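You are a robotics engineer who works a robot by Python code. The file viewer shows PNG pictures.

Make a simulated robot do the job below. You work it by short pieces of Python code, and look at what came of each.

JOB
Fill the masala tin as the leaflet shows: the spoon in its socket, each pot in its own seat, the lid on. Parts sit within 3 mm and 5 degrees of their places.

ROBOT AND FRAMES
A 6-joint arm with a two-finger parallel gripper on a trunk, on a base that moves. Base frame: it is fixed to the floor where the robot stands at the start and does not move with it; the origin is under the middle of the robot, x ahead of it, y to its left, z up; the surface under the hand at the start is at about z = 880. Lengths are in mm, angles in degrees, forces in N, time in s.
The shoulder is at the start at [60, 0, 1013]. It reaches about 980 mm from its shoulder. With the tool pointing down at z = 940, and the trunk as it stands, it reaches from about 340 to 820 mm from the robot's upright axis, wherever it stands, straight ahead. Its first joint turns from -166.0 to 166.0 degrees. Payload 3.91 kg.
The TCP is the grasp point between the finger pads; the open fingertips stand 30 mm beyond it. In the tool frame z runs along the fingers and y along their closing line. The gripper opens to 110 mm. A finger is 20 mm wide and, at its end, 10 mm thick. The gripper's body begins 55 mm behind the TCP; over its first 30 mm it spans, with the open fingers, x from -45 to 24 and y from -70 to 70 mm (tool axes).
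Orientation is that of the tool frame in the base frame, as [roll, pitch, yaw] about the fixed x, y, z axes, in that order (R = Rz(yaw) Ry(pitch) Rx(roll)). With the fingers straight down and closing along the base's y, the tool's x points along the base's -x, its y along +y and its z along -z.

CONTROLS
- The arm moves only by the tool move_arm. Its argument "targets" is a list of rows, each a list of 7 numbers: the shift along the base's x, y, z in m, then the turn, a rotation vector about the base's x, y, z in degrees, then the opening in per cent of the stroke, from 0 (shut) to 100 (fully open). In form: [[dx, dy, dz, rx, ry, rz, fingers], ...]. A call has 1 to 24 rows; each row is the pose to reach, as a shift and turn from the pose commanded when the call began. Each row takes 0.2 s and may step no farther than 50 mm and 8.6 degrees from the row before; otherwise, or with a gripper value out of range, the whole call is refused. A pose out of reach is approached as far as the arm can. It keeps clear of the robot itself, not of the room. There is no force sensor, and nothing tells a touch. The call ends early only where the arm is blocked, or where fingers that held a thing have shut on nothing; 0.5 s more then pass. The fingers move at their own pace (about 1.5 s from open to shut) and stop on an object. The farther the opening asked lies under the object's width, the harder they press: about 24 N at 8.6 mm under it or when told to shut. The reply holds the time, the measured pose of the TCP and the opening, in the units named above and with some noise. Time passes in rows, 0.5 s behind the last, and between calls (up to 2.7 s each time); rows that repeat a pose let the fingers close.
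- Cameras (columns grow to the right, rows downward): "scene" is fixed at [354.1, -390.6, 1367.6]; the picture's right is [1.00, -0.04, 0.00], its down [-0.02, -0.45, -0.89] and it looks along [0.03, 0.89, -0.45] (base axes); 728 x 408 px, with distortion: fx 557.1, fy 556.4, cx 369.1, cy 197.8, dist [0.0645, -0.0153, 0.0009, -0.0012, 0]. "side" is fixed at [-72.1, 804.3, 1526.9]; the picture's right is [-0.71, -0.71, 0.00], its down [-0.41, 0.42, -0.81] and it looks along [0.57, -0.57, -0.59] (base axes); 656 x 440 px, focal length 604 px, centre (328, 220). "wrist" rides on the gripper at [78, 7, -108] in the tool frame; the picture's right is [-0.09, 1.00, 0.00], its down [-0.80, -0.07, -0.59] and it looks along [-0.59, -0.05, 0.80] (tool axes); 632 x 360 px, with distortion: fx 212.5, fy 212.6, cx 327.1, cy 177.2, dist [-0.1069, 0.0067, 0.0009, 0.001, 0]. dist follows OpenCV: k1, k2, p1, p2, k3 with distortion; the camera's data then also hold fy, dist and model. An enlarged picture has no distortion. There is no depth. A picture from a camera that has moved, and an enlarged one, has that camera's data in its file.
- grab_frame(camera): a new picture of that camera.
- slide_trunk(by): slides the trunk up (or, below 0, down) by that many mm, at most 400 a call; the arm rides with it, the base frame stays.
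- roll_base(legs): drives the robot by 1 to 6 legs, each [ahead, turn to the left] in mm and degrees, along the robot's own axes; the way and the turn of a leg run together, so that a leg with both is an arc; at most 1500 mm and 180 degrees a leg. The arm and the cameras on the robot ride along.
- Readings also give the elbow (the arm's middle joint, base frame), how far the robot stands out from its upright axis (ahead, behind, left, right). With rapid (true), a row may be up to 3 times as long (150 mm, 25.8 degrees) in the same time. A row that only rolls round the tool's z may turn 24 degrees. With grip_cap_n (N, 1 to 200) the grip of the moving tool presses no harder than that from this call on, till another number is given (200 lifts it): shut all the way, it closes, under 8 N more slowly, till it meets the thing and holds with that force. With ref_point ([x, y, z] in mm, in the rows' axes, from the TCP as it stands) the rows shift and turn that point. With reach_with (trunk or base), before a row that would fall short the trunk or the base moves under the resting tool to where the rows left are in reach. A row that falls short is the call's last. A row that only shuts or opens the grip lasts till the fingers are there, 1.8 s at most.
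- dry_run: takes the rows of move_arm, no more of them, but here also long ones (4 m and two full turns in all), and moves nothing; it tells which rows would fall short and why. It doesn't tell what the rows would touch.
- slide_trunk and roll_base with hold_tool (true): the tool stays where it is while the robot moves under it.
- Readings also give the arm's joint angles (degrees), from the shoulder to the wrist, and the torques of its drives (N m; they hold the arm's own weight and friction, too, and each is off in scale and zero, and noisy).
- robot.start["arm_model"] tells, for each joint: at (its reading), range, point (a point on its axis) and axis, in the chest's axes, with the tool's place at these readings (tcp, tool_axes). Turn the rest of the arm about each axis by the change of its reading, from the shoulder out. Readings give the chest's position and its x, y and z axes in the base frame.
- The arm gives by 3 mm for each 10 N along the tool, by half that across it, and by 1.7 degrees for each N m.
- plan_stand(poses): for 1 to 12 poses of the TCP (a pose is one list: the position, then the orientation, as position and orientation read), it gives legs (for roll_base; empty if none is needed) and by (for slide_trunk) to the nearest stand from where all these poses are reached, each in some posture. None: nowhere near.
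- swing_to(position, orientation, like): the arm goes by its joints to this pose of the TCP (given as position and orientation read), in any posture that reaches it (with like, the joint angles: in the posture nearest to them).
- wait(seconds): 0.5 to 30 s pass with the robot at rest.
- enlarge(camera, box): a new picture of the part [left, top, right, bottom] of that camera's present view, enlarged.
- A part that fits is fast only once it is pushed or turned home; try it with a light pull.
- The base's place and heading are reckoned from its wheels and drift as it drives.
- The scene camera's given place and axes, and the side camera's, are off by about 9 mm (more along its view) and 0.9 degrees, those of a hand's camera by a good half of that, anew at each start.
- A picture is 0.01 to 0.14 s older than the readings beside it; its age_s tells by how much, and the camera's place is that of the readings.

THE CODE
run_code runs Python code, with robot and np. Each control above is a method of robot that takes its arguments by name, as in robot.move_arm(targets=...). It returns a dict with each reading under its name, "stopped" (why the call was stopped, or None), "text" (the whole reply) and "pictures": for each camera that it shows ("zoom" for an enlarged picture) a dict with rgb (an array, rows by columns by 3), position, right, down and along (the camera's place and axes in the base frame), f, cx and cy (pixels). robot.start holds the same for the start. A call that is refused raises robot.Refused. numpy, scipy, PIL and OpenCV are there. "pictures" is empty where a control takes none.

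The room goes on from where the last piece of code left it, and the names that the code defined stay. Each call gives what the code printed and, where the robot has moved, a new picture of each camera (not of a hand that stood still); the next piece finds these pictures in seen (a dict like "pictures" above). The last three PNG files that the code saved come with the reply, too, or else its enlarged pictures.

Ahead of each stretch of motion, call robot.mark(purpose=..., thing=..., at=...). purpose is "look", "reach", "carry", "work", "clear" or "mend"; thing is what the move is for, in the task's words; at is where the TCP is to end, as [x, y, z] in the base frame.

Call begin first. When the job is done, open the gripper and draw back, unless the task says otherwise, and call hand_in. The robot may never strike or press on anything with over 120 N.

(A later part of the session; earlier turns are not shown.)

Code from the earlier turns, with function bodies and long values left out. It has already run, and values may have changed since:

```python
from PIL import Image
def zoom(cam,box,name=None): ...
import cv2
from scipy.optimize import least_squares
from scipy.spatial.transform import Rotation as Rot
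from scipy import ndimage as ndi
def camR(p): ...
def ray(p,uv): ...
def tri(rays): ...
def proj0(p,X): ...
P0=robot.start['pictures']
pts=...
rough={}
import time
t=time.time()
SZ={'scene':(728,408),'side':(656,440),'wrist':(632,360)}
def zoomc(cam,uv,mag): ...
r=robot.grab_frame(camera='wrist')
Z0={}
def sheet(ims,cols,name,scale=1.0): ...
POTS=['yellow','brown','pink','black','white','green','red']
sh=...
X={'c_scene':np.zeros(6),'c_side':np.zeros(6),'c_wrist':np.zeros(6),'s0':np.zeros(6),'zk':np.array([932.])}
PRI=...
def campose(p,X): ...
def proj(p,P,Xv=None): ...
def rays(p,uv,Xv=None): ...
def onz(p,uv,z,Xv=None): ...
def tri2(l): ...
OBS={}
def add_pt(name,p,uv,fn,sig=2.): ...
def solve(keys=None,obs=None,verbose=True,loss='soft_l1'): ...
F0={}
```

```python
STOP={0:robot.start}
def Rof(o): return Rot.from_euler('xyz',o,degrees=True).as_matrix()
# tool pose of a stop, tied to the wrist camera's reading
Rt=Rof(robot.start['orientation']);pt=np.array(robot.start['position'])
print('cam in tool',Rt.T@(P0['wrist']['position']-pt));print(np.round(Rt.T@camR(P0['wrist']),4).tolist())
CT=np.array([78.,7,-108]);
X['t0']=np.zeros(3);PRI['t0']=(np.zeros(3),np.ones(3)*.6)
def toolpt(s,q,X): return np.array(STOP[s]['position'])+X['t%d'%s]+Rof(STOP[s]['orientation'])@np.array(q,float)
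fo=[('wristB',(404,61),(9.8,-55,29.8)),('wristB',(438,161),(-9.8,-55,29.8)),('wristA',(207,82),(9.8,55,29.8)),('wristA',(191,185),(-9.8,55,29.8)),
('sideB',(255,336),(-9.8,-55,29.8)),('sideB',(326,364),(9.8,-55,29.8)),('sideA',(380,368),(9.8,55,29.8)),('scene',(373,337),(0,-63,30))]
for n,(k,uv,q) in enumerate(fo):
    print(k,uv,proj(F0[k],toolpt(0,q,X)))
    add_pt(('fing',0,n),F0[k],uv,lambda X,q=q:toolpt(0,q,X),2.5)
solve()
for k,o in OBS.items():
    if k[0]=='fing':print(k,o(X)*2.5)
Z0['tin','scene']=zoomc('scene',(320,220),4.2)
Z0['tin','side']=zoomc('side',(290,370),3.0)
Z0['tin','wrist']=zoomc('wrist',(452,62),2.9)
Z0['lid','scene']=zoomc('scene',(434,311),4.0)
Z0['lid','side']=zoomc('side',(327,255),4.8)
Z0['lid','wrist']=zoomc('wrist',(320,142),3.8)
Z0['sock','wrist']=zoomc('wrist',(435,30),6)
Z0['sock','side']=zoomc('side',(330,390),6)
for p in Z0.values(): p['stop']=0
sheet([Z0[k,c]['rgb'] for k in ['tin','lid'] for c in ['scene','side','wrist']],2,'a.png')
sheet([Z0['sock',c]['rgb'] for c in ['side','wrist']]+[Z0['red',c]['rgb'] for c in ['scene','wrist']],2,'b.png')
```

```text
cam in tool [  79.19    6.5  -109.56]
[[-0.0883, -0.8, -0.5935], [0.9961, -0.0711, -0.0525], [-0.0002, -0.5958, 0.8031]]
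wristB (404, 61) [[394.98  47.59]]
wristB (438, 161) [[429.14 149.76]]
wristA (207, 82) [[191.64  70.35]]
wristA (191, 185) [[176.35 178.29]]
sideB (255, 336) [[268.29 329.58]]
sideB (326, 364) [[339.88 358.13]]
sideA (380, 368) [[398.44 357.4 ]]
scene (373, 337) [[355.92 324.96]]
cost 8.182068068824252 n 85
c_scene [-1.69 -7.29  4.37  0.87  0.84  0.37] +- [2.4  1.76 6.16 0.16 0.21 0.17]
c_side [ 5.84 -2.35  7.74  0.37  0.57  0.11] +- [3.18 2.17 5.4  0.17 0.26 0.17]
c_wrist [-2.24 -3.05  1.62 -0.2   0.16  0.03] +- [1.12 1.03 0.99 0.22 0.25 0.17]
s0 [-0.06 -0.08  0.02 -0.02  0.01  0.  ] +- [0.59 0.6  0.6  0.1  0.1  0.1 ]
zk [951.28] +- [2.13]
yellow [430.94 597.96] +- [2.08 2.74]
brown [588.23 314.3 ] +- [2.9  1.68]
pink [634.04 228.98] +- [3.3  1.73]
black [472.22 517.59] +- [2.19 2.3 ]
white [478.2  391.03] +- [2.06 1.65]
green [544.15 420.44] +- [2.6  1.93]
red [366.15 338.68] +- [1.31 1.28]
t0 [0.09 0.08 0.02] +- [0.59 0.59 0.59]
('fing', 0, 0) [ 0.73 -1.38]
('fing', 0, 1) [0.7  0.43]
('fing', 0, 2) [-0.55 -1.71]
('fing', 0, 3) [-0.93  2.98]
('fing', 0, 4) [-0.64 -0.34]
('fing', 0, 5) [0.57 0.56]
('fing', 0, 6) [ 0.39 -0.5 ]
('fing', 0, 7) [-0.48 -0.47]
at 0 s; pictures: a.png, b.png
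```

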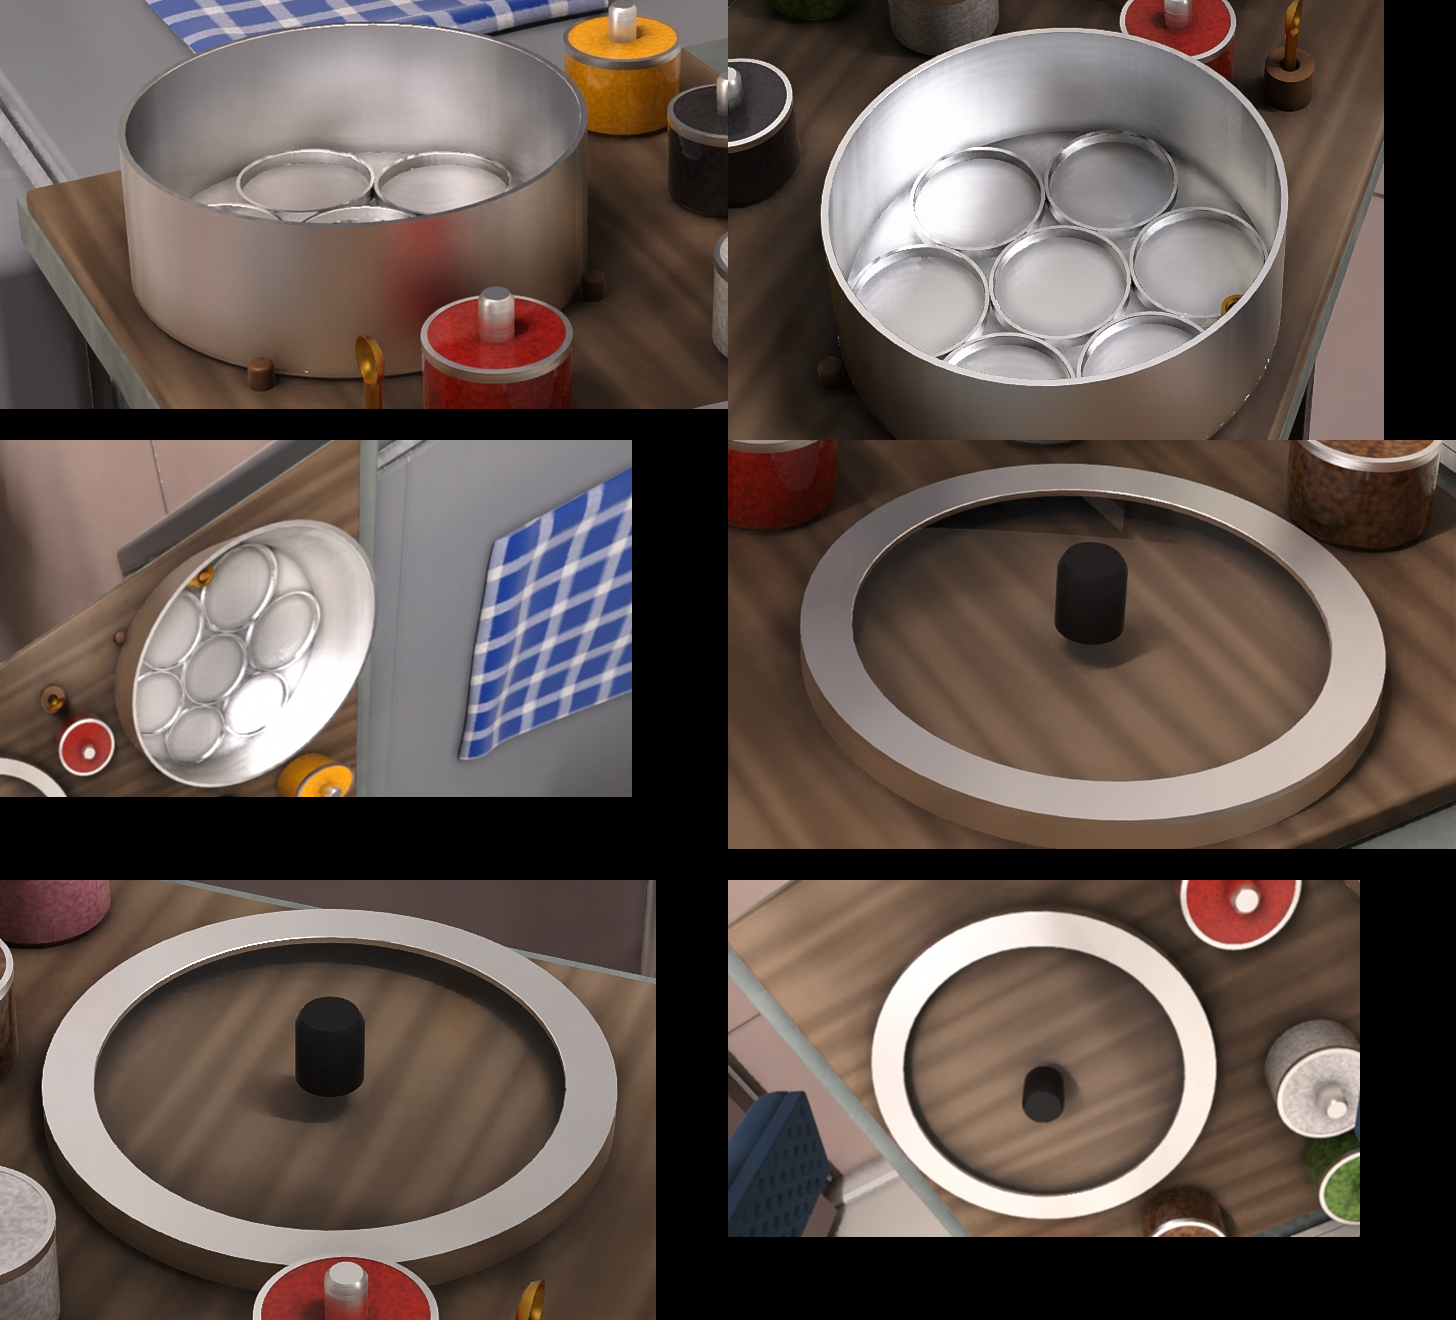

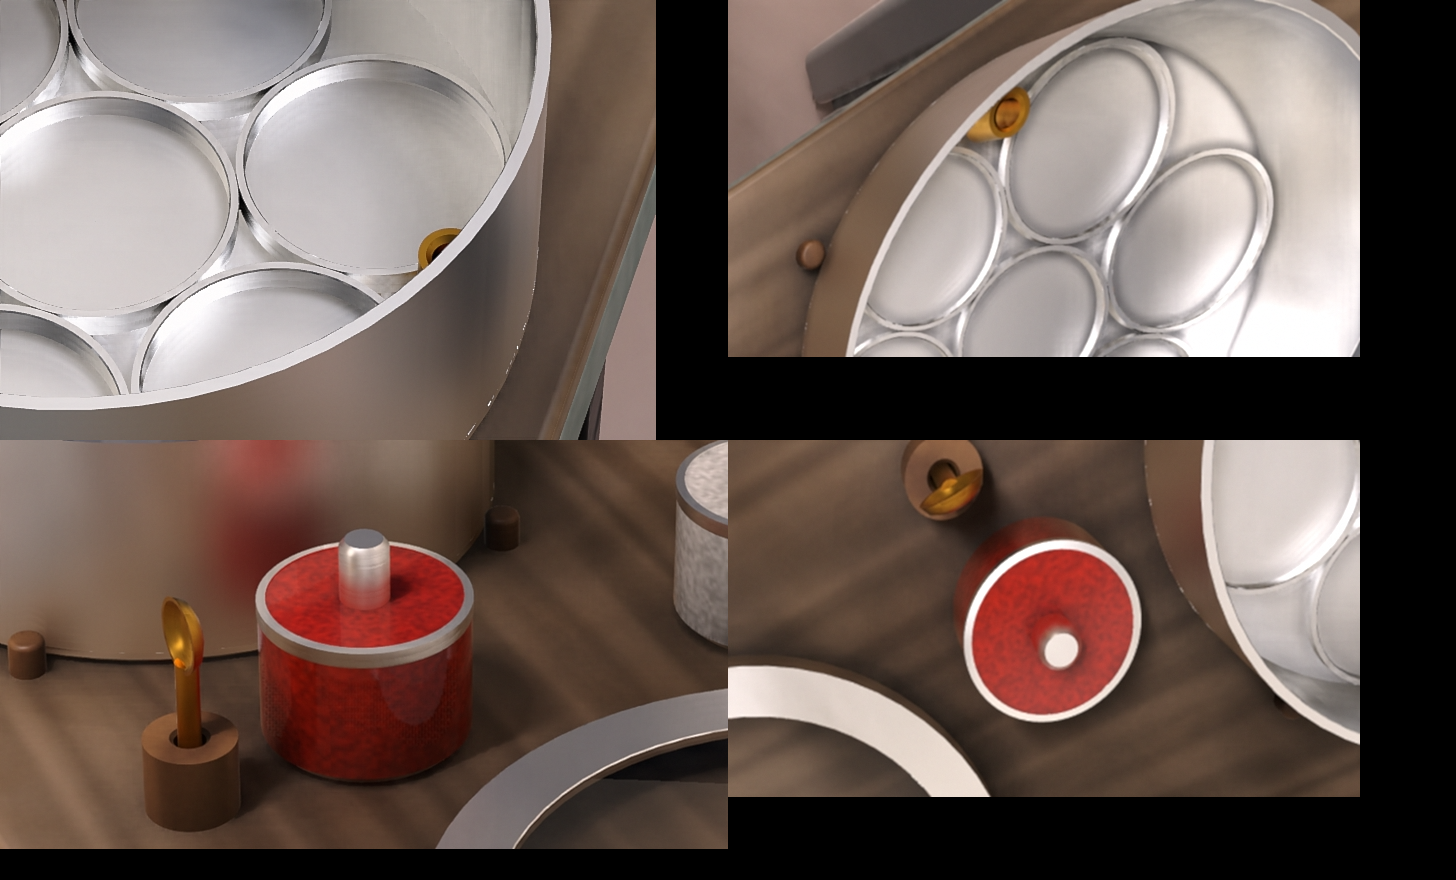

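```python
def circ(c,r,a=None):
    a=np.linspace(0,2*np.pi,73) if a is None else a
    return np.array(c)+r*np.c_[np.cos(a),np.sin(a),0*a]
def circ_res(p,uv,c,r,X):
    Q=onz(p,uv,c[2],X)-c
    a=np.arctan2(Q[:,1],Q[:,0])
    m=proj(p,circ(c,r,a),X);t=proj(p,circ(c,r,a+.01),X)-m
    t/=np.linalg.norm(t,axis=1)[:,None]
    d=uv-m
    return d[:,0]*t[:,1]-d[:,1]*t[:,0]
EDG={}
def add_circ(name,p,uv,fn,sig=2.):
    uv=np.array(uv,float)
    if len(uv)==0: OBS.pop(name,None);EDG.pop(name,None);return
    OBS[name]=lambda X:circ_res(p,uv,*fn(X),X)/sig
    EDG[name]=(p,uv,fn,sig)
def feat(p,kind):
    if '_'+kind not in p:
        im=p['rgb'].astype(float)
        if kind=='L': f=im.mean(2)
        elif kind=='min': f=im.min(2)
        elif kind=='sat': f=im.max(2)-im.min(2)
        elif kind=='gold': f=im[...,0]-im[...,2]
        p['_'+kind]=ndi.gaussian_filter(f,0.7)
    return p['_'+kind]
def find_edges(p,c,r,kind='L',sign=0,win=5,n=48,thr=4,arange=None):
    a=np.linspace(0,2*np.pi,n,endpoint=False) if arange is None else np.radians(np.linspace(*arange,n))
    m=proj(p,circ(c,r,a));t=proj(p,circ(c,r,a+.01))-m;t/=np.linalg.norm(t,axis=1)[:,None]
    nn=np.c_[t[:,1],-t[:,0]];o=proj(p,circ(c,r+.5,a))-m;nn*=np.sign((nn*o).sum(1))[:,None]
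    f=feat(p,kind);H,W=f.shape;s=np.arange(-win-1,win+1.01,.25);out=[]
    for mi,ni,ti in zip(m,nn,t):
        if not(win+2<mi[0]<W-win-3 and win+2<mi[1]<H-win-3):continue
        v=sum(ndi.map_coordinates(f,[mi[1]+s*ni[1]+j*ti[1],mi[0]+s*ni[0]+j*ti[0]],order=1) for j in(-1,0,1))/3
        g=ndi.gaussian_filter1d(v,2,order=1)*4
        g=np.abs(g) if sign==0 else g*sign
        i=np.argmax(g[4:-4])+4
        if g[i]>thr and 4<i<len(g)-5: out.append(mi+s[i]*ni)
    return np.array(out).reshape(-1,2)
def draw(p,curves=(),pts=(),col=(0,255,0)):
    im=np.ascontiguousarray(p['rgb'].copy())
    for cv_ in curves:
        u=proj(p,cv_)
        for q in u[::1]:
            if np.all(np.abs(q)<5000): cv2.circle(im,(int(round(q[0]*16)),int(round(q[1]*16))),10,col,-1,cv2.LINE_AA,4)
    for q in pts: cv2.circle(im,(int(round(q[0]*16)),int(round(q[1]*16))),20,(255,0,255),-1,cv2.LINE_AA,4)
    return im
X['tin']=np.array([320,490.]);X['tinzr']=np.array([965,94.]);X['lid']=np.array([475,235.]);X['lidzr']=np.array([905,97.,79.])
X['potzr']=np.array([933,26.,23.5])
f_tin=lambda X:(np.r_[X['tin'],X['tinzr'][0]],X['tinzr'][1])
f_lid=lambda X:(np.r_[X['lid'],X['lidzr'][0]],X['lidzr'][1])
f_lidi=lambda X:(np.r_[X['lid'],X['lidzr'][0]],X['lidzr'][2])
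f_po=lambda k:(lambda X:(np.r_[X[k],X['potzr'][0]],X['potzr'][1]))
f_pi=lambda k:(lambda X:(np.r_[X[k],X['potzr'][0]],X['potzr'][2]))
add_circ(('tin','scene',0),Z0['tin','scene'],[(119,128),(588,117),(355,22),(355,224)],f_tin)
add_circ(('tin','side',0),Z0['tin','side'],[(93,212),(560,200),(342,28),(312,386)],f_tin)
add_circ(('tin','wrist',0),Z0['tin','wrist'],[(133,250),(375,165),(305,80),(210,346)],f_tin)
add_circ(('lid','scene',0),Z0['lid','scene'],[(73,180),(658,215),(347,23),(392,380)],f_lid)
add_circ(('lid','side',0),Z0['lid','side'],[(42,208),(617,208),(330,29)],f_lid)
add_circ(('lid','wrist',0),Z0['lid','wrist'],[(144,180),(489,188),(315,31),(317,339)],f_lid)
add_circ(('lidi','side',0),Z0['lid','side'],[(94,208),(566,208),(330,350)],f_lidi)
add_circ(('po','red','scene',0),Z0['red','scene'],[(256,156),(474,156),(365,213)],f_po('red'))
add_circ(('pi','red','scene',0),Z0['red','scene'],[(265,156),(465,156),(365,207)],f_pi('red'))
solve()
for it in range(2):
  for c in SZ:
    p=Z0['tin',c];add_circ(('tin',c,0),p,find_edges(p,*f_tin(X),'L',0 if c=='scene' else -1,2 if c=='scene' else 3),f_tin)
    p=Z0['lid',c];add_circ(('lid',c,0),p,find_edges(p,*f_lid(X),'min',-1,4),f_lid)
    add_circ(('lidi',c,0),p,find_edges(p,*f_lidi(X),'min',1,3),f_lidi)
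    for k in POTS:
        p=Z0[k,c]
        add_circ(('po',k,c,0),p,find_edges(p,*f_po(k)(X),'min',-1,2.5,n=24,thr=8),f_po(k))
        if k!='white':add_circ(('pi',k,c,0),p,find_edges(p,*f_pi(k)(X),'min',1,3,n=24,thr=8),f_pi(k))
  t=time.time();solve(verbose=it==1);print(time.time()-t)
print({k:(len(v[1]),round(float(np.std(OBS[k](X)*2)),2)) for k,v in EDG.items()})
print('seat centre',tri2([(Z0['tin','side'],(332,283)),(Z0['tin','wrist'],(215,228))]))
print('socket',tri2([(Z0['sock','side'],(444,252)),(Z0['sock','wrist'],(281,112))]))
print('lid knob top',tri2([(Z0['lid','side'],(330,134)),(Z0['lid','wrist'],(315,226)),(Z0['lid','scene'],(365,120))]))
```

```text
cost 10.025729875429063 n 117
c_scene [-1.57 -7.53  5.67  0.86  0.82  0.37] +- [2.23 1.57 4.86 0.13 0.19 0.16]
c_side [ 6.25 -2.61  9.17  0.36  0.55  0.09] +- [2.88 1.84 4.83 0.14 0.23 0.16]
c_wrist [-2.18 -2.88  1.52 -0.15  0.13  0.04] +- [1.06 0.99 0.99 0.19 0.22 0.17]
s0 [-0.06 -0.08  0.02 -0.01  0.01  0.  ] +- [0.59 0.6  0.6  0.1  0.1  0.1 ]
zk [951.61] +- [1.85]
yellow [430.58 597.37] +- [1.86 2.49]
brown [587.64 314.24] +- [2.46 1.55]
pink [633.38 229.08] +- [2.79 1.55]
black [471.81 517.16] +- [1.93 2.1 ]
white [477.8  390.82] +- [1.78 1.52]
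green [543.63 420.19] +- [2.24 1.78]
red [366.   338.56] +- [1.14 1.17]
t0 [0.08 0.08 0.01] +- [0.59 0.59 0.59]
tin [312.23 465.36] +- [1.26 1.63]
tinzr [962.36  93.94] +- [1.83 0.66]
lid [473.63 235.45] +- [1.79 1.25]
lidzr [908.11  98.51  80.81] +- [2.18 0.71 0.69]
potzr [935.25  27.47  25.15] +- [1.93 0.39 0.39]
1.447659969329834
cost 55.86881741717809 n 1314
c_scene [-2.18 -7.64  5.51  0.85  0.87  0.46] +- [1.83 0.91 2.73 0.04 0.14 0.08]
c_side [ 4.6  -2.67  7.93  0.34  0.67  0.09] +- [1.99 0.92 2.92 0.04 0.13 0.1 ]
c_wrist [-1.99 -2.69  1.68 -0.08  0.09 -0.05] +- [0.9  0.89 0.97 0.11 0.14 0.15]
s0 [-0.06 -0.07  0.02 -0.01  0.01 -0.  ] +- [0.59 0.59 0.6  0.1  0.1  0.1 ]
zk [951.07] +- [1.19]
yellow [431.01 598.1 ] +- [1.3  1.51]
brown [587.81 313.72] +- [1.37 1.01]
pink [633.55 228.61] +- [1.52 1.09]
black [472.06 517.64] +- [1.23 1.28]
white [477.89 390.68] +- [1.07 0.95]
green [544.02 420.01] +- [1.3  1.11]
red [365.86 338.61] +- [0.77 0.73]
t0 [0.07 0.06 0.01] +- [0.59 0.59 0.59]
tin [312.22 465.51] +- [0.92 1.03]
tinzr [961.9   94.25] +- [1.14 0.38]
lid [473.28 235.2 ] +- [0.98 0.79]
lidzr [907.71  98.57  80.8 ] +- [1.32 0.39 0.32]
potzr [935.01  27.52  25.06] +- [1.22 0.11 0.1 ]
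1.1857519149780273
{('tin', 'scene', 0): (34, 0.74), ('tin', 'side', 0): (48, 0.49), ('tin', 'wrist', 0): (43, 1.07), ('lid', 'scene', 0): (48, 0.42), ('lid', 'side', 0): (45, 0.67), ('lid', 'wrist', 0): (48, 0.16), ('lidi', 'side', 0): (48, 0.33), ('po', 'red', 'scene', 0): (22, 0.44), ('pi', 'red', 'scene', 0): (22, 0.38), ('lidi', 'scene', 0): (48, 0.45), ('po', 'yellow', 'scene', 0): (5, 0.18), ('pi', 'yellow', 'scene', 0): (22, 1.09), ('po', 'brown', 'scene', 0): (16, 0.54), ('pi', 'brown', 'scene', 0): (22, 0.36), ('po', 'pink', 'scene', 0): (16, 0.41), ('pi', 'pink', 'scene', 0): (18, 0.5), ('po', 'black', 'scene', 0): (18, 0.72), ('pi', 'black', 'scene', 0): (22, 0.19), ('po', 'white', 'scene', 0): (23, 0.61), ('po', 'green', 'scene', 0): (22, 0.74), ('pi', 'green', 'scene', 0): (22, 0.32), ('po', 'yellow', 'side', 0): (24, 0.4), ('pi', 'yellow', 'side', 0): (24, 0.47), ('po', 'brown', 'side', 0): (23, 0.28), ('pi', 'brown', 'side', 0): (22, 0.43), ('po', 'pink', 'side', 0): (22, 0.68), ('pi', 'pink', 'side', 0): (21, 0.34), ('po', 'black', 'side', 0): (24, 0.45), ('pi', 'black', 'side', 0): (24, 0.3), ('po', 'white', 'side', 0): (24, 0.31), ('po', 'green', 'side', 0): (23, 0.43), ('pi', 'green', 'side', 0): (23, 0.39), ('po', 'red', 'side', 0): (13, 0.45), ('pi', 'red', 'side', 0): (19, 0.24), ('lidi', 'wrist', 0): (48, 0.33), ('po', 'yellow', 'wrist', 0): (24, 0.33), ('pi', 'yellow', 'wrist', 0): (24, 0.9), ('po', 'brown', 'wrist', 0): (20, 0.51), ('pi', 'brown', 'wrist', 0): (24, 0.14), ('po', 'pink', 'wrist', 0): (24, 0.18), ('pi', 'pink', 'wrist', 0): (24, 0.6), ('po', 'black', 'wrist', 0): (24, 0.21), ('pi', 'black', 'wrist', 0): (24, 0.36), ('po', 'white', 'wrist', 0): (17, 0.14), ('po', 'green', 'wrist', 0): (15, 0.45), ('pi', 'green', 'wrist', 0): (15, 0.27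), ('po', 'red', 'wrist', 0): (24, 0.12), ('pi', 'red', 'wrist', 0): (24, 0.38)}
seat centre (array([310.49, 465.97, 903.89]), [np.float64(0.9522736879638241), np.float64(0.9522736879639552)])
socket (array([240.99, 433.19, 920.87]), [np.float64(0.7596795393935075), np.float64(0.7596795393935889)])
lid knob top (array([473.18, 235.18, 933.04]), [np.float64(0.3171702249972273), np.float64(0.42264033216427566), np.float64(0.20316447712559044)])
at 0 s; pictures: none, as the robot has not moved
```

```python
p=Z0['tin','side']
for z in (900,902,904):
    Q=onz(p,[(332,283),(250,200),(384,180),(470,262)],z)[:,:2]-X['tin'];print(z,Q[0],np.linalg.norm(Q[1:]-Q[0],axis=1),np.degrees(np.arctan2(*(Q[1:]-Q[0]).T[::-1])))
X['seat']=np.array([902.,29.,60.,-66.]) # z top, mid radius, pitch, angle
def seatc(i,X):
    z,r,d,a=X['seat']
    if i<0: return np.r_[X['tin'],z]
    a=np.radians(a+60*i);return np.r_[X['tin']+d*np.array([np.cos(a),np.sin(a)]),z]
print('sock polar',np.linalg.norm([240.99,433.19]-X['tin']),np.degrees(np.arctan2(*([240.99,433.19]-X['tin'])[::-1])))
# table z by pot bottom / tin bottom
print('stand top',tri2([(Z0['red','scene'],(189,297)),(Z0['red','wrist'],(215,35))]))
for z in (890,893,896):
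    print(z,'pot bottom',np.linalg.norm(onz(Z0['red','scene'],[(365,341)],z)[0,:2]-X['red']),'tin bottom',np.linalg.norm(onz(Z0['tin','scene'],[(330,375)],z)[0,:2]-X['tin']),'lid',np.linalg.norm(onz(Z0['lid','scene'],[(250,396)],z)[0,:2]-X['lid']))
ZS={c:zoomc(c,proj(P0[c],[320,305,925])[0],10) for c in SZ}
for p in ZS.values():p['stop']=0
ZK=zoomc('wrist',proj(P0['wrist'],[241,433,921])[0],14);ZK['stop']=0
ZK2=zoomc('side',proj(P0['side'],[241,433,921])[0],14);ZK2['stop']=0
sheet([ZS[c]['rgb'] for c in SZ]+[ZK['rgb'],ZK2['rgb']],2,'a.png')
```

```text
900 [ 1.66 -1.37] [60.27 61.62 60.28] [  -5.39  -65.39 -124.69]
902 [ 0.43 -0.3 ] [60.08 61.42 60.09] [  -5.39  -65.39 -124.69]
904 [-0.8   0.76] [59.88 61.22 59.89] [  -5.39  -65.39 -124.69]
sock polar 78.216541987688 -155.59328037414824
stand top (array([321.54, 307.38, 914.63]), [np.float64(0.14963765301413265), np.float64(0.14963765301414045)])
890 pot bottom 16.50566788520361 tin bottom 81.5807343459728 lid 95.46740832778258
893 pot bottom 20.88826524927661 tin bottom 86.28347432407709 lid 98.59754310858357
896 pot bottom 25.27163025970496 tin bottom 90.99455869885007 lid 101.74216792847456
at 0 s; pictures: a.png
```

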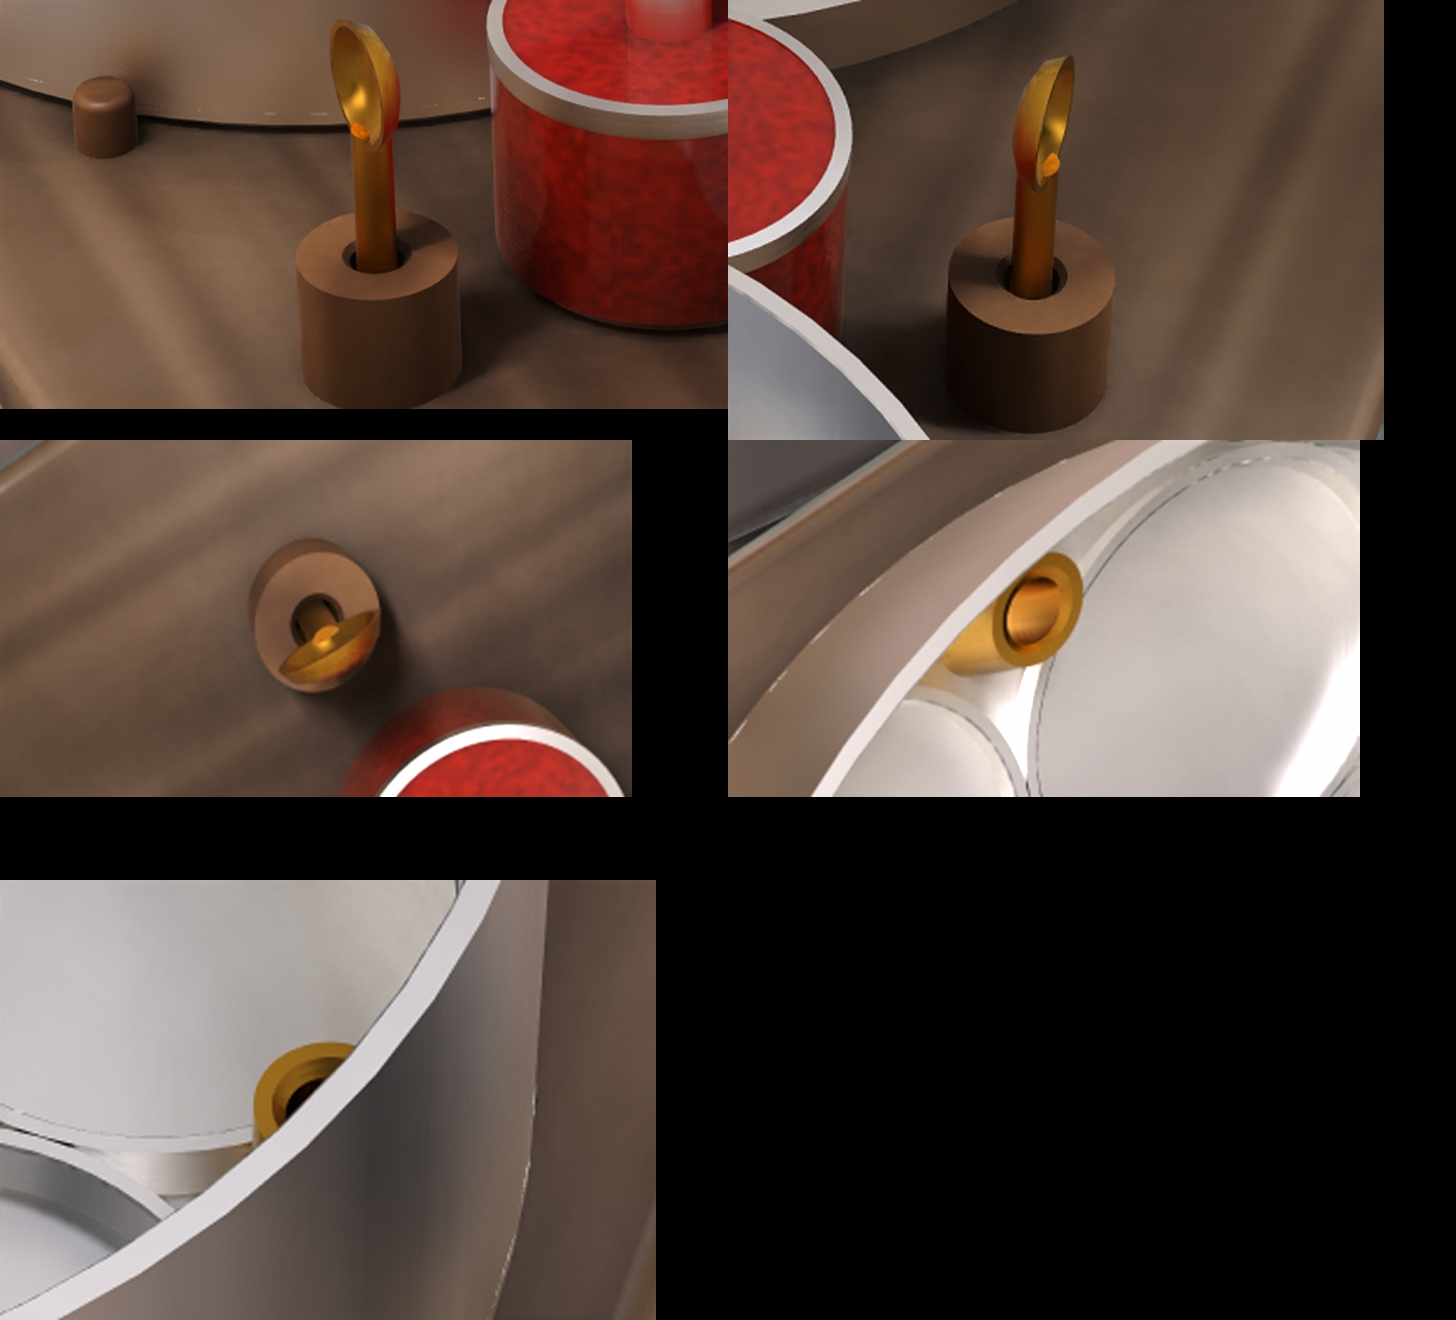

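```python
X['sock']=np.array([241,433,920.5,7.]);X['stand']=np.array([321.5,307.4,914.6,12.])
f_sock=lambda X:(X['sock'][:3],X['sock'][3]);f_stand=lambda X:(X['stand'][:3],X['stand'][3])
add_circ(('sock','wrist',0),ZK,[(1083-728,595-440),(1025-728,667-440),(1055-728,552-440),(993-728,630-440),(1065-728,640-440)],f_sock)
add_circ(('sock','side',0),ZK2,[(254,1105-880),(330,1042-880),(275,1063-880),(262,1130-880)],f_sock)
add_circ(('stand','scene',0),ZS['scene'],[(296,257),(458,253),(378,300)],f_stand)
add_circ(('stand','side',0),ZS['side'],[(948-728,272),(1115-728,278),(1030-728,334)],f_stand)
add_circ(('stand','wrist',0),ZS['wrist'],[(254,182),(318,112),(316,252)],f_stand)
solve(['sock','stand'])
X['bowl']=np.array([321.5,307.4,941,10,25,0.])
def bowlc(X,a):
    x,y,z,r,yw,tl=X['bowl'];R=Rot.from_euler('yz',[tl,yw],degrees=True).as_matrix()
    return np.array([x,y,z])+(r*np.c_[0*a,np.cos(a),np.sin(a)])@R.T
def bowl_res(p,uv,X):
    m=proj(p,bowlc(X,np.linspace(0,2*np.pi,1440)),X)
    return np.array([np.min(np.linalg.norm(m-u,axis=1)) for u in uv])
BO={'scene':[(338,19),(378,149),(330,50),(385,115),(345,108),(368,52)],'side':[(344,55),(311,192),(346,85),(306,165),(334,150)],'wrist':[(279,232),(377,171),(335,210),(310,194)]}
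for c in SZ: OBS['bowl',c]=lambda X,c=c:bowl_res(ZS[c],np.array(BO[c],float),X)/2
solve(['bowl'],[('bowl',c) for c in SZ])
for c in SZ: print(OBS.pop(('bowl',c))(X))
bowl0=X.pop('bowl')
X['seat']=np.array([902.,29.,60.,-65.3])
ims=[draw(ZS[c],[bowlc({'bowl':bowl0},np.linspace(0,6.28,50)),circ(*f_stand(X)),circ(np.r_[X['stand'][:2],894.5],12)]) for c in SZ]+[draw(ZK,[circ(*f_sock(X)),circ(X['sock'][:3],4),circ(seatc(4,X),29),circ(seatc(5,X),29)])]
sheet(ims,2,'a.png')
sheet([draw(Z0[k,c],[circ(seatc(i,X),29) for i in range(-1,6)],col=(255,0,0)) for k,c in [('tin','scene'),('tin','side'),('sock','side'),('sock','wrist')]],2,'b.png')
```

```text
cost 53.97625367349877 n 1305
sock [240.29 432.9  920.75   6.74] +- [0.14 0.14 0.23 0.11]
stand [321.86 307.28 914.66  11.88] +- [0.14 0.21 0.28 0.12]
cost 3.687001151073205 n 15
bowl [320.06 306.27 944.41   9.87  23.92   0.49] +- [0.13 0.21 0.27 0.18 0.77 1.  ]
[0.7  0.02 0.27 0.94 1.92 0.24]
[0.35 0.18 0.25 0.16 0.56]
[0.36 0.53 0.2  1.43]
at 0 s; pictures: a.png, b.png
```

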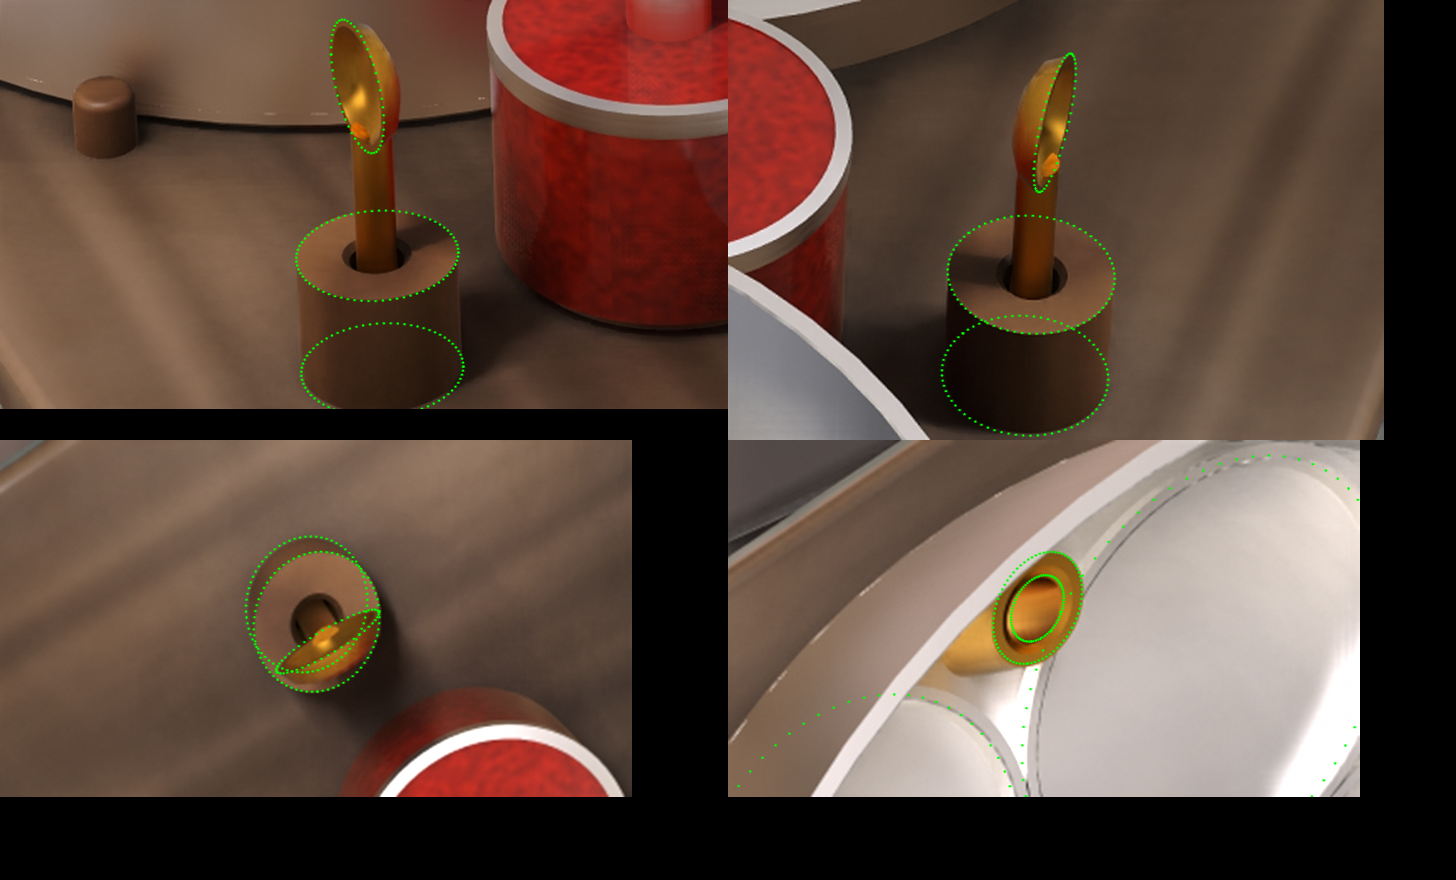

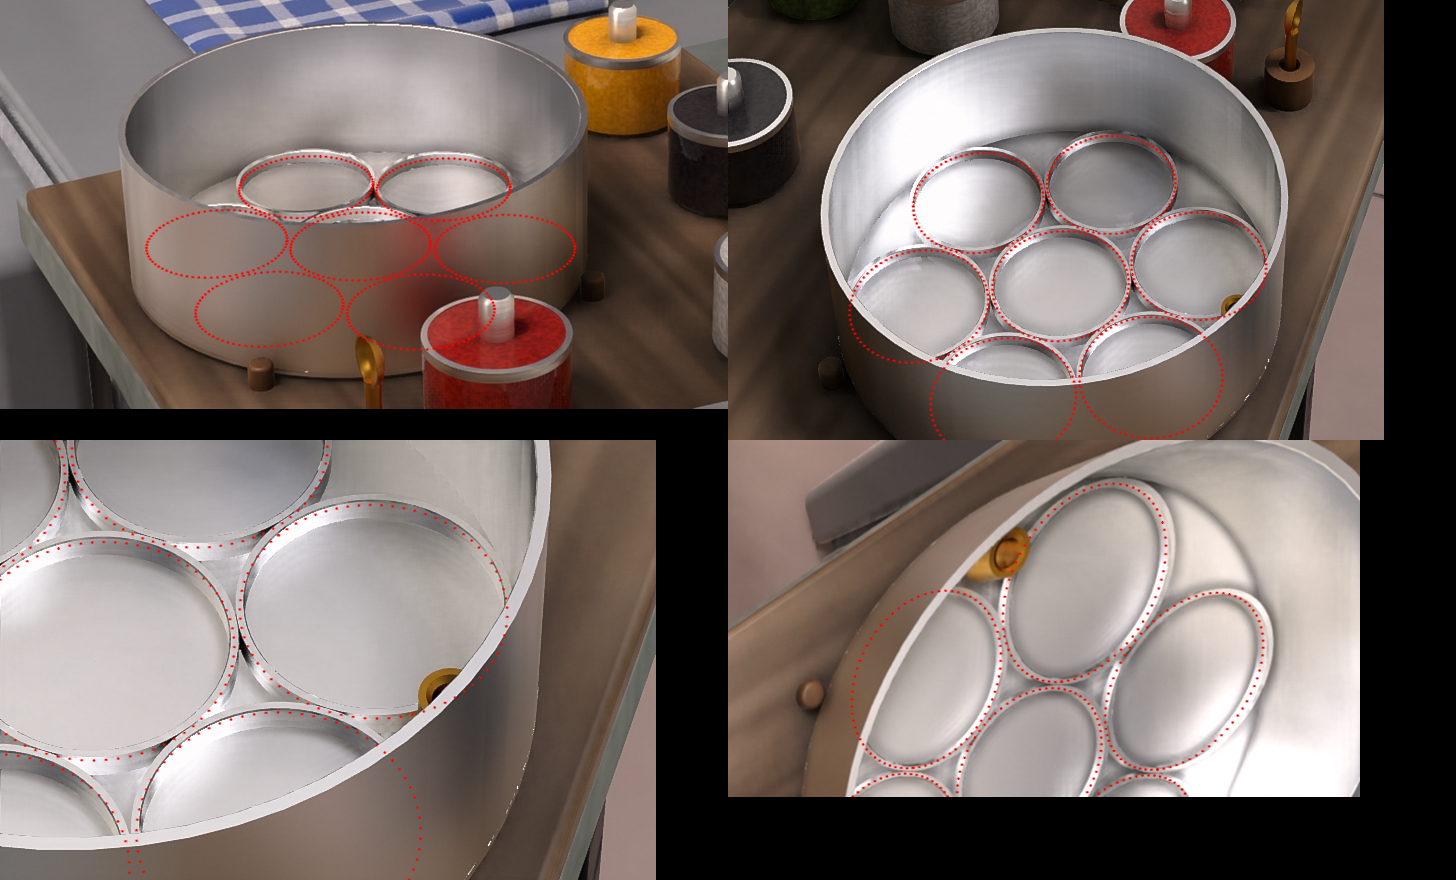

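```python
Z0['seatA','side']=zoomc('side',(268,372),6);Z0['seatB','side']=zoomc('side',(305,362),6);Z0['seatA','scene']=zoomc('scene',(322,212),6)
for p in Z0.values():p['stop']=0
X['seat']=np.array([904.5,28.5,60.4,-65.4]);X['tinri']=np.array([91.5])
f_seat=lambda i:(lambda X:(seatc(i,X),X['seat'][1]))
f_tini=lambda X:(np.r_[X['tin'],X['tinzr'][0]],X['tinri'][0])
def inside_tin(p,uv,m=2.5):
    if len(uv)==0:return uv
    return uv[np.linalg.norm(onz(p,uv,X['tinzr'][0])[:,:2]-X['tin'],axis=1)<X['tinri'][0]-m]
for it in range(3):
    for k in [('seatA','side'),('seatB','side'),('sock','side'),('seatA','scene')]:
        p=Z0[k]
        for i in range(-1,6):
            add_circ(('seat',i,k,0),p,inside_tin(p,find_edges(p,*f_seat(i)(X),'L',0,2.0,n=36,thr=5)),f_seat(i),3.)
    p=Z0['tin','side'];add_circ(('tini','side',0),p,find_edges(p,*f_tini(X),'L',1,2.5),f_tini)
    solve(['seat','tinri'],[k for k in OBS if k[0] in('seat','tini')],verbose=it==2)
solve()
sheet([draw(Z0[k],[circ(*f_seat(i)(X)) for i in range(-1,6)]+[circ(*f_tini(X))],col=(255,0,0)) for k in [('seatA','side'),('seatB','side'),('sock','side'),('seatA','scene')]],2,'a.png')
d=X['sock'][:2]-X['tin'];print('sock polar',np.linalg.norm(d),np.degrees(np.arctan2(d[1],d[0])))
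print('leaflet top right',tri2([(P0['scene'],(683,111)),(P0['side'],(143,71))]))
print('leaflet bottom left',tri2([(P0['scene'],(417,192)),(P0['side'],(93,392))]))
print('leaflet bottom right',onz(P0['side'],[(237,216)],882))
print(robot.dry_run(targets=[[-.014,.044,-.195,0,0,24,40],[.093,.334,-.233,0,0,24,40],[.093,.334,-.14,0,0,24,40],[.295,-.036,-.233,0,0,24,40],[-.096,.17,-.228,0,0,24,40],[.135,-.029,-.26,0,0,24,40]])['text'])
```

```text
cost 13.866037731836293 n 419
seat [904.31  28.39  60.29 -65.35] +- [0.08 0.05 0.08 0.07]
tinri [91.52] +- [0.13]
cost 70.53278031221865 n 1751
c_scene [-2.14 -7.76  6.28  0.85  0.86  0.47] +- [1.82 0.9  2.66 0.03 0.14 0.08]
c_side [ 4.32 -2.44  8.91  0.36  0.7   0.08] +- [1.98 0.89 2.85 0.04 0.13 0.1 ]
c_wrist [-2.   -2.62  1.62 -0.06  0.08 -0.06] +- [0.9  0.88 0.97 0.11 0.14 0.15]
s0 [-0.06 -0.07  0.02 -0.    0.01 -0.01] +- [0.59 0.59 0.6  0.1  0.1  0.1 ]
zk [951.39] +- [1.17]
yellow [430.7  597.69] +- [1.28 1.48]
brown [587.34 313.63] +- [1.32 1.  ]
pink [633.04 228.61] +- [1.47 1.08]
black [471.7  517.33] +- [1.2  1.25]
white [477.57 390.52] +- [1.04 0.93]
green [543.59 419.8 ] +- [1.26 1.09]
red [365.68 338.51] +- [0.76 0.72]
t0 [0.07 0.06 0.01] +- [0.59 0.59 0.59]
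tin [312.09 465.4 ] +- [0.91 1.01]
tinzr [962.18  94.13] +- [1.12 0.37]
lid [472.98 235.18] +- [0.95 0.79]
lidzr [908.1   98.46  80.7 ] +- [1.29 0.38 0.32]
potzr [935.35  27.49  25.02] +- [1.2  0.11 0.1 ]
seat [904.81  28.34  60.19 -65.37] +- [1.32 0.12 0.25 0.17]
sock [240.23 432.72 921.11   6.78] +- [0.9  0.93 1.28 0.12]
stand [321.74 307.22 915.02  11.87] +- [0.71 0.71 1.28 0.13]
tinri [91.37] +- [0.38]
sock polar 78.94209018983825 -155.53848192266767
leaflet top right (array([ 809.45,  325.59, 1145.76]), [np.float64(1.0092212552663247), np.float64(1.009221255266327)])
leaflet bottom left (array([503.99, 641.08, 885.19]), [np.float64(2.2006864719002732), np.float64(2.2006864719004415)])
leaflet bottom right [[683.6 257.3 882. ]]
every row is in reach
at 0 s; pictures: scene, wrist, side, a.png
```

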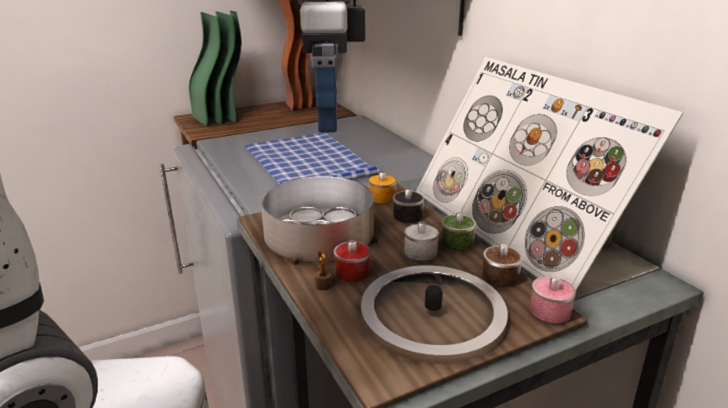

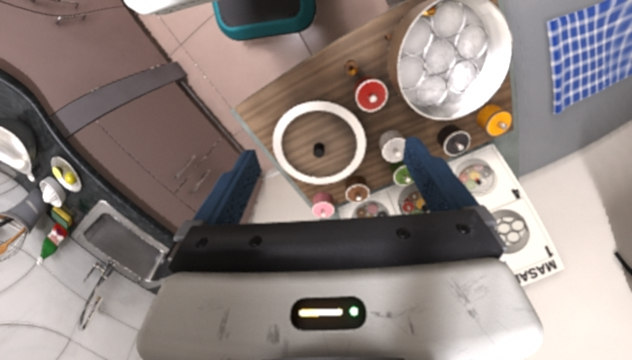

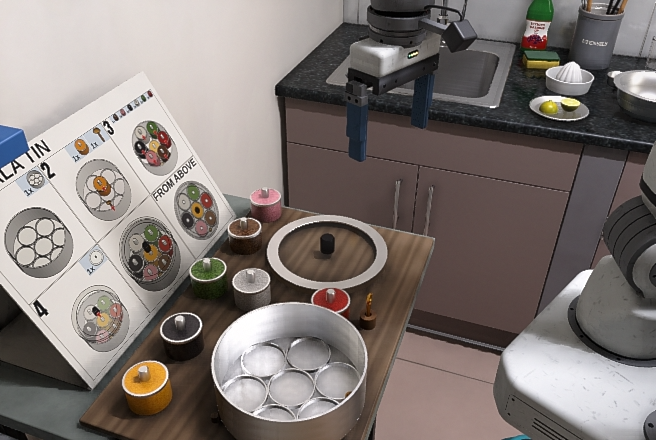

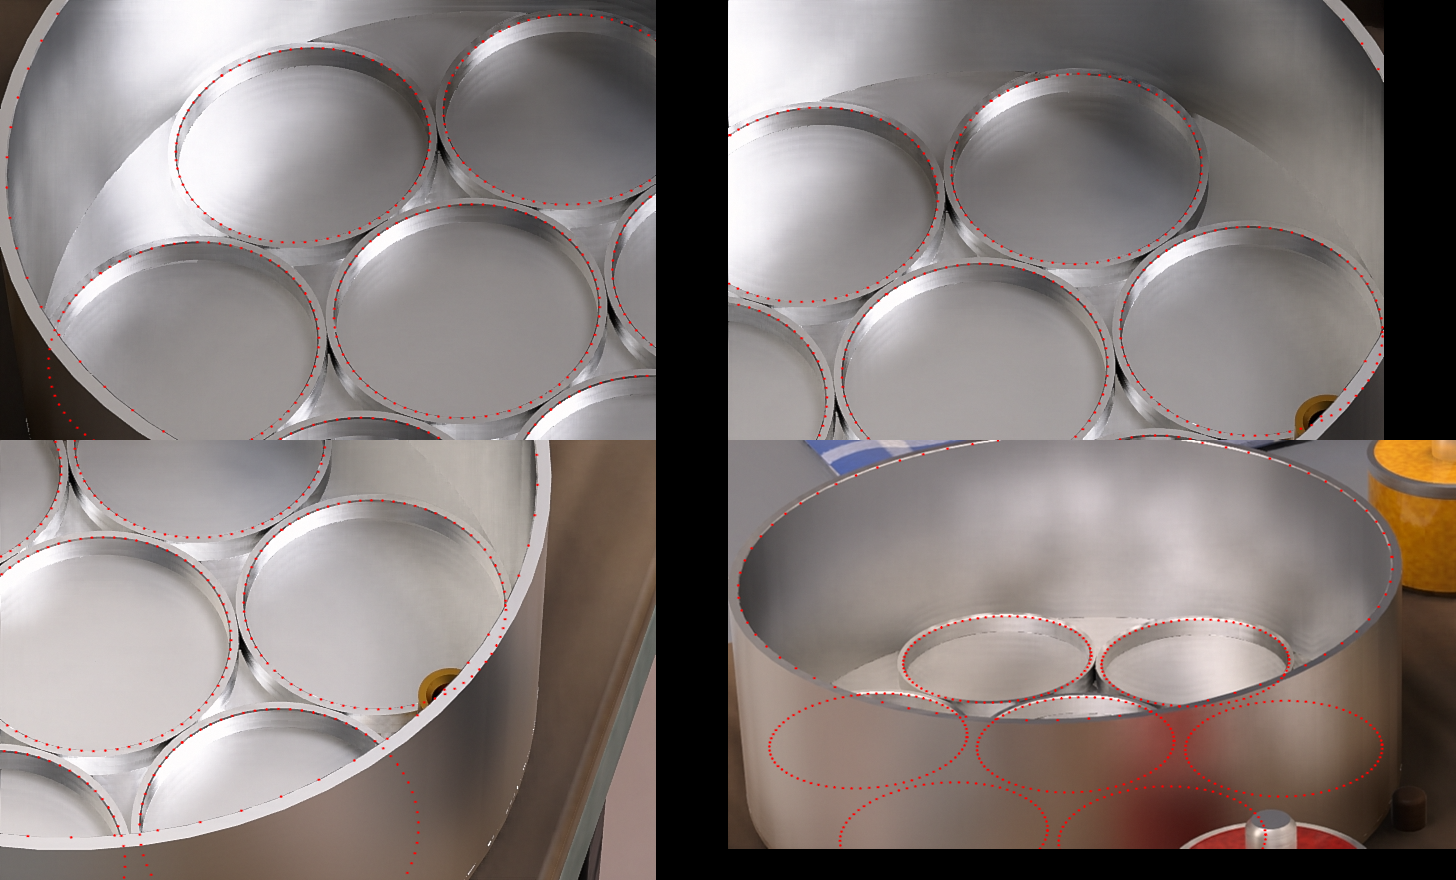

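```python
CMD=np.array([338.2,264.8,1200.0,0.,110.])
LOG=[]
def plan(wps,vmax=220.,acc=450.,rad=40.,vend=0.):
    # wps: (x,y,z,yaw,opening mm, speed limit on the leg that ends there[, corner radius])
    W=[CMD.copy()]+[np.array(w[:5],float) for w in wps];V=[w[5] if len(w)>5 and w[5] else vmax for w in wps]
    Rr=[w[6] if len(w)>6 else rad for w in wps]
    L=[max(np.linalg.norm(W[i+1][:3]-W[i][:3]),1e-6) for i in range(len(wps))]
    P=[W[0]];lim=[V[0]];cur=W[0]
    for i in range(len(wps)):
        last=i==len(wps)-1
        r0=0 if last else min(Rr[i],L[i]*(.95 if i==0 else .5));r1=0 if last else min(Rr[i],L[i+1]*(.95 if i==len(wps)-2 else .5))
        a=W[i+1]+(W[i]-W[i+1])*r0/L[i]
        for t in np.linspace(0,1,60)[1:]:P.append(cur+(a-cur)*t);lim.append(V[i])
        cur=a
        if not last and r0>0:
            b=W[i+1]+(W[i+2]-W[i+1])*r1/L[i+1]
            for t in np.linspace(0,1,40)[1:]:P.append((1-t)**2*a+2*t*(1-t)*W[i+1]+t*t*b);lim.append(max(V[i],V[i+1]))
            cur=b
    P=np.array(P);v=np.array(lim,float)
    ds=np.maximum(np.sqrt((np.diff(P[:,:3],axis=0)**2).sum(1)+(np.diff(P[:,3])*5.5)**2),1e-9)
    v[0]=0;v[-1]=vend
    for i in range(1,len(v)):v[i]=min(v[i],np.sqrt(v[i-1]**2+2*acc*ds[i-1]))
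    for i in range(len(v)-2,-1,-1):v[i]=min(v[i],np.sqrt(v[i+1]**2+2*acc*ds[i]))
    T=np.r_[0,np.cumsum(2*ds/(v[1:]+v[:-1]))];n=max(int(np.ceil(T[-1]/.2)),1)
    tt=np.linspace(0,T[-1],n+1)[1:]
    return np.array([np.interp(tt,T,P[:,j]) for j in range(5)]).T
def run(rows,**kw):
    global CMD,LAST
    rows=np.array(rows,float);assert len(rows)<=24,len(rows)
    tg=[[*((r[:3]-CMD[:3])/1000).tolist(),0,0,float(r[3]-CMD[3]),float(np.clip(r[4]/1.1,0,100))] for r in rows]
    r=robot.move_arm(targets=tg,**kw);LAST=r
    CMD=rows[-1].copy();LOG.append((CMD.copy(),r))
    print('rows',len(rows),'t',r['time_s'],'stopped',r['stopped'],'cmd',CMD,'pos',r['position'],'d',np.array(r['position'])-CMD[:3],'ori',r['orientation'],'w',r['width'],'tq',r['joint torques'],'chest',r['chest position'])
    return r
def newstop():
    s=max(STOP)+1;STOP[s]=LAST
    X['s%d'%s]=np.zeros(6);PRI['s%d'%s]=PRI['s0'];X['t%d'%s]=np.zeros(3);PRI['t%d'%s]=PRI['t0']
    global PC,SN
    SN=s;PC={}
    for c in SZ:
        p=robot.grab_frame(camera=c)['pictures'][c];p['cam']=c;p['stop']=s;PC[c]=p
    Rt=Rof(LAST['orientation']);print('stop',s,'cam in tool',Rt.T@(PC['wrist']['position']-LAST['position']),np.degrees(Rot.from_matrix((Rof(STOP[0]['orientation']).T@camR(P0['wrist'])).T@Rt.T@camR(PC['wrist'])).as_rotvec()))
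    return s
def snap(c,P,mag):
    p=zoomc(c,proj(PC[c],P)[0],mag);p['stop']=SN;return p
YAW=24.3
nrm=np.array([np.cos(np.radians(YAW)),np.sin(np.radians(YAW))]);tan=np.array([-nrm[1],nrm[0]])
g=bowl0[:2]+5*nrm
robot.mark(purpose='reach',thing='the spoon',at=[g[0],g[1],969.])
rows=plan([(*g,1040,YAW,40),(*g,1000,YAW,40)],rad=30)
print(rows)
run(rows);newstop()
```

```text
[[ 337.73  266.32 1194.43    0.85  107.56]
 [ 336.33  270.81 1177.93    3.35  100.34]
 [ 334.03  278.18 1150.84    7.47   88.49]
 [ 331.49  286.29 1121.01   12.     75.44]
 [ 328.96  294.41 1091.18   16.53   62.39]
 [ 326.46  302.44 1061.12   21.01   49.48]
 [ 324.87  307.52 1029.2    23.85   41.31]
 [ 324.62  308.33 1007.36   24.3    40.  ]
 [ 324.62  308.33 1000.     24.3    40.  ]]
rows 9 t 2.2 stopped None cmd [ 324.62  308.33 1000.     24.3    40.  ] pos [325.1, 310.0, 998.3] d [ 0.48  1.67 -1.7 ] ori [180.0, 0.0, -155.9] w 41.2 tq [-0.31, -12.95, -0.39, -6.76, -0.03, 0.08, 0.08] chest [-0.5, -0.1, 1012.9]
stop 1 cam in tool [  77.87    6.9  -109.4 ] [ 0.08 -0.01 -0.03]
at 2 s; pictures: scene, wrist, side
```

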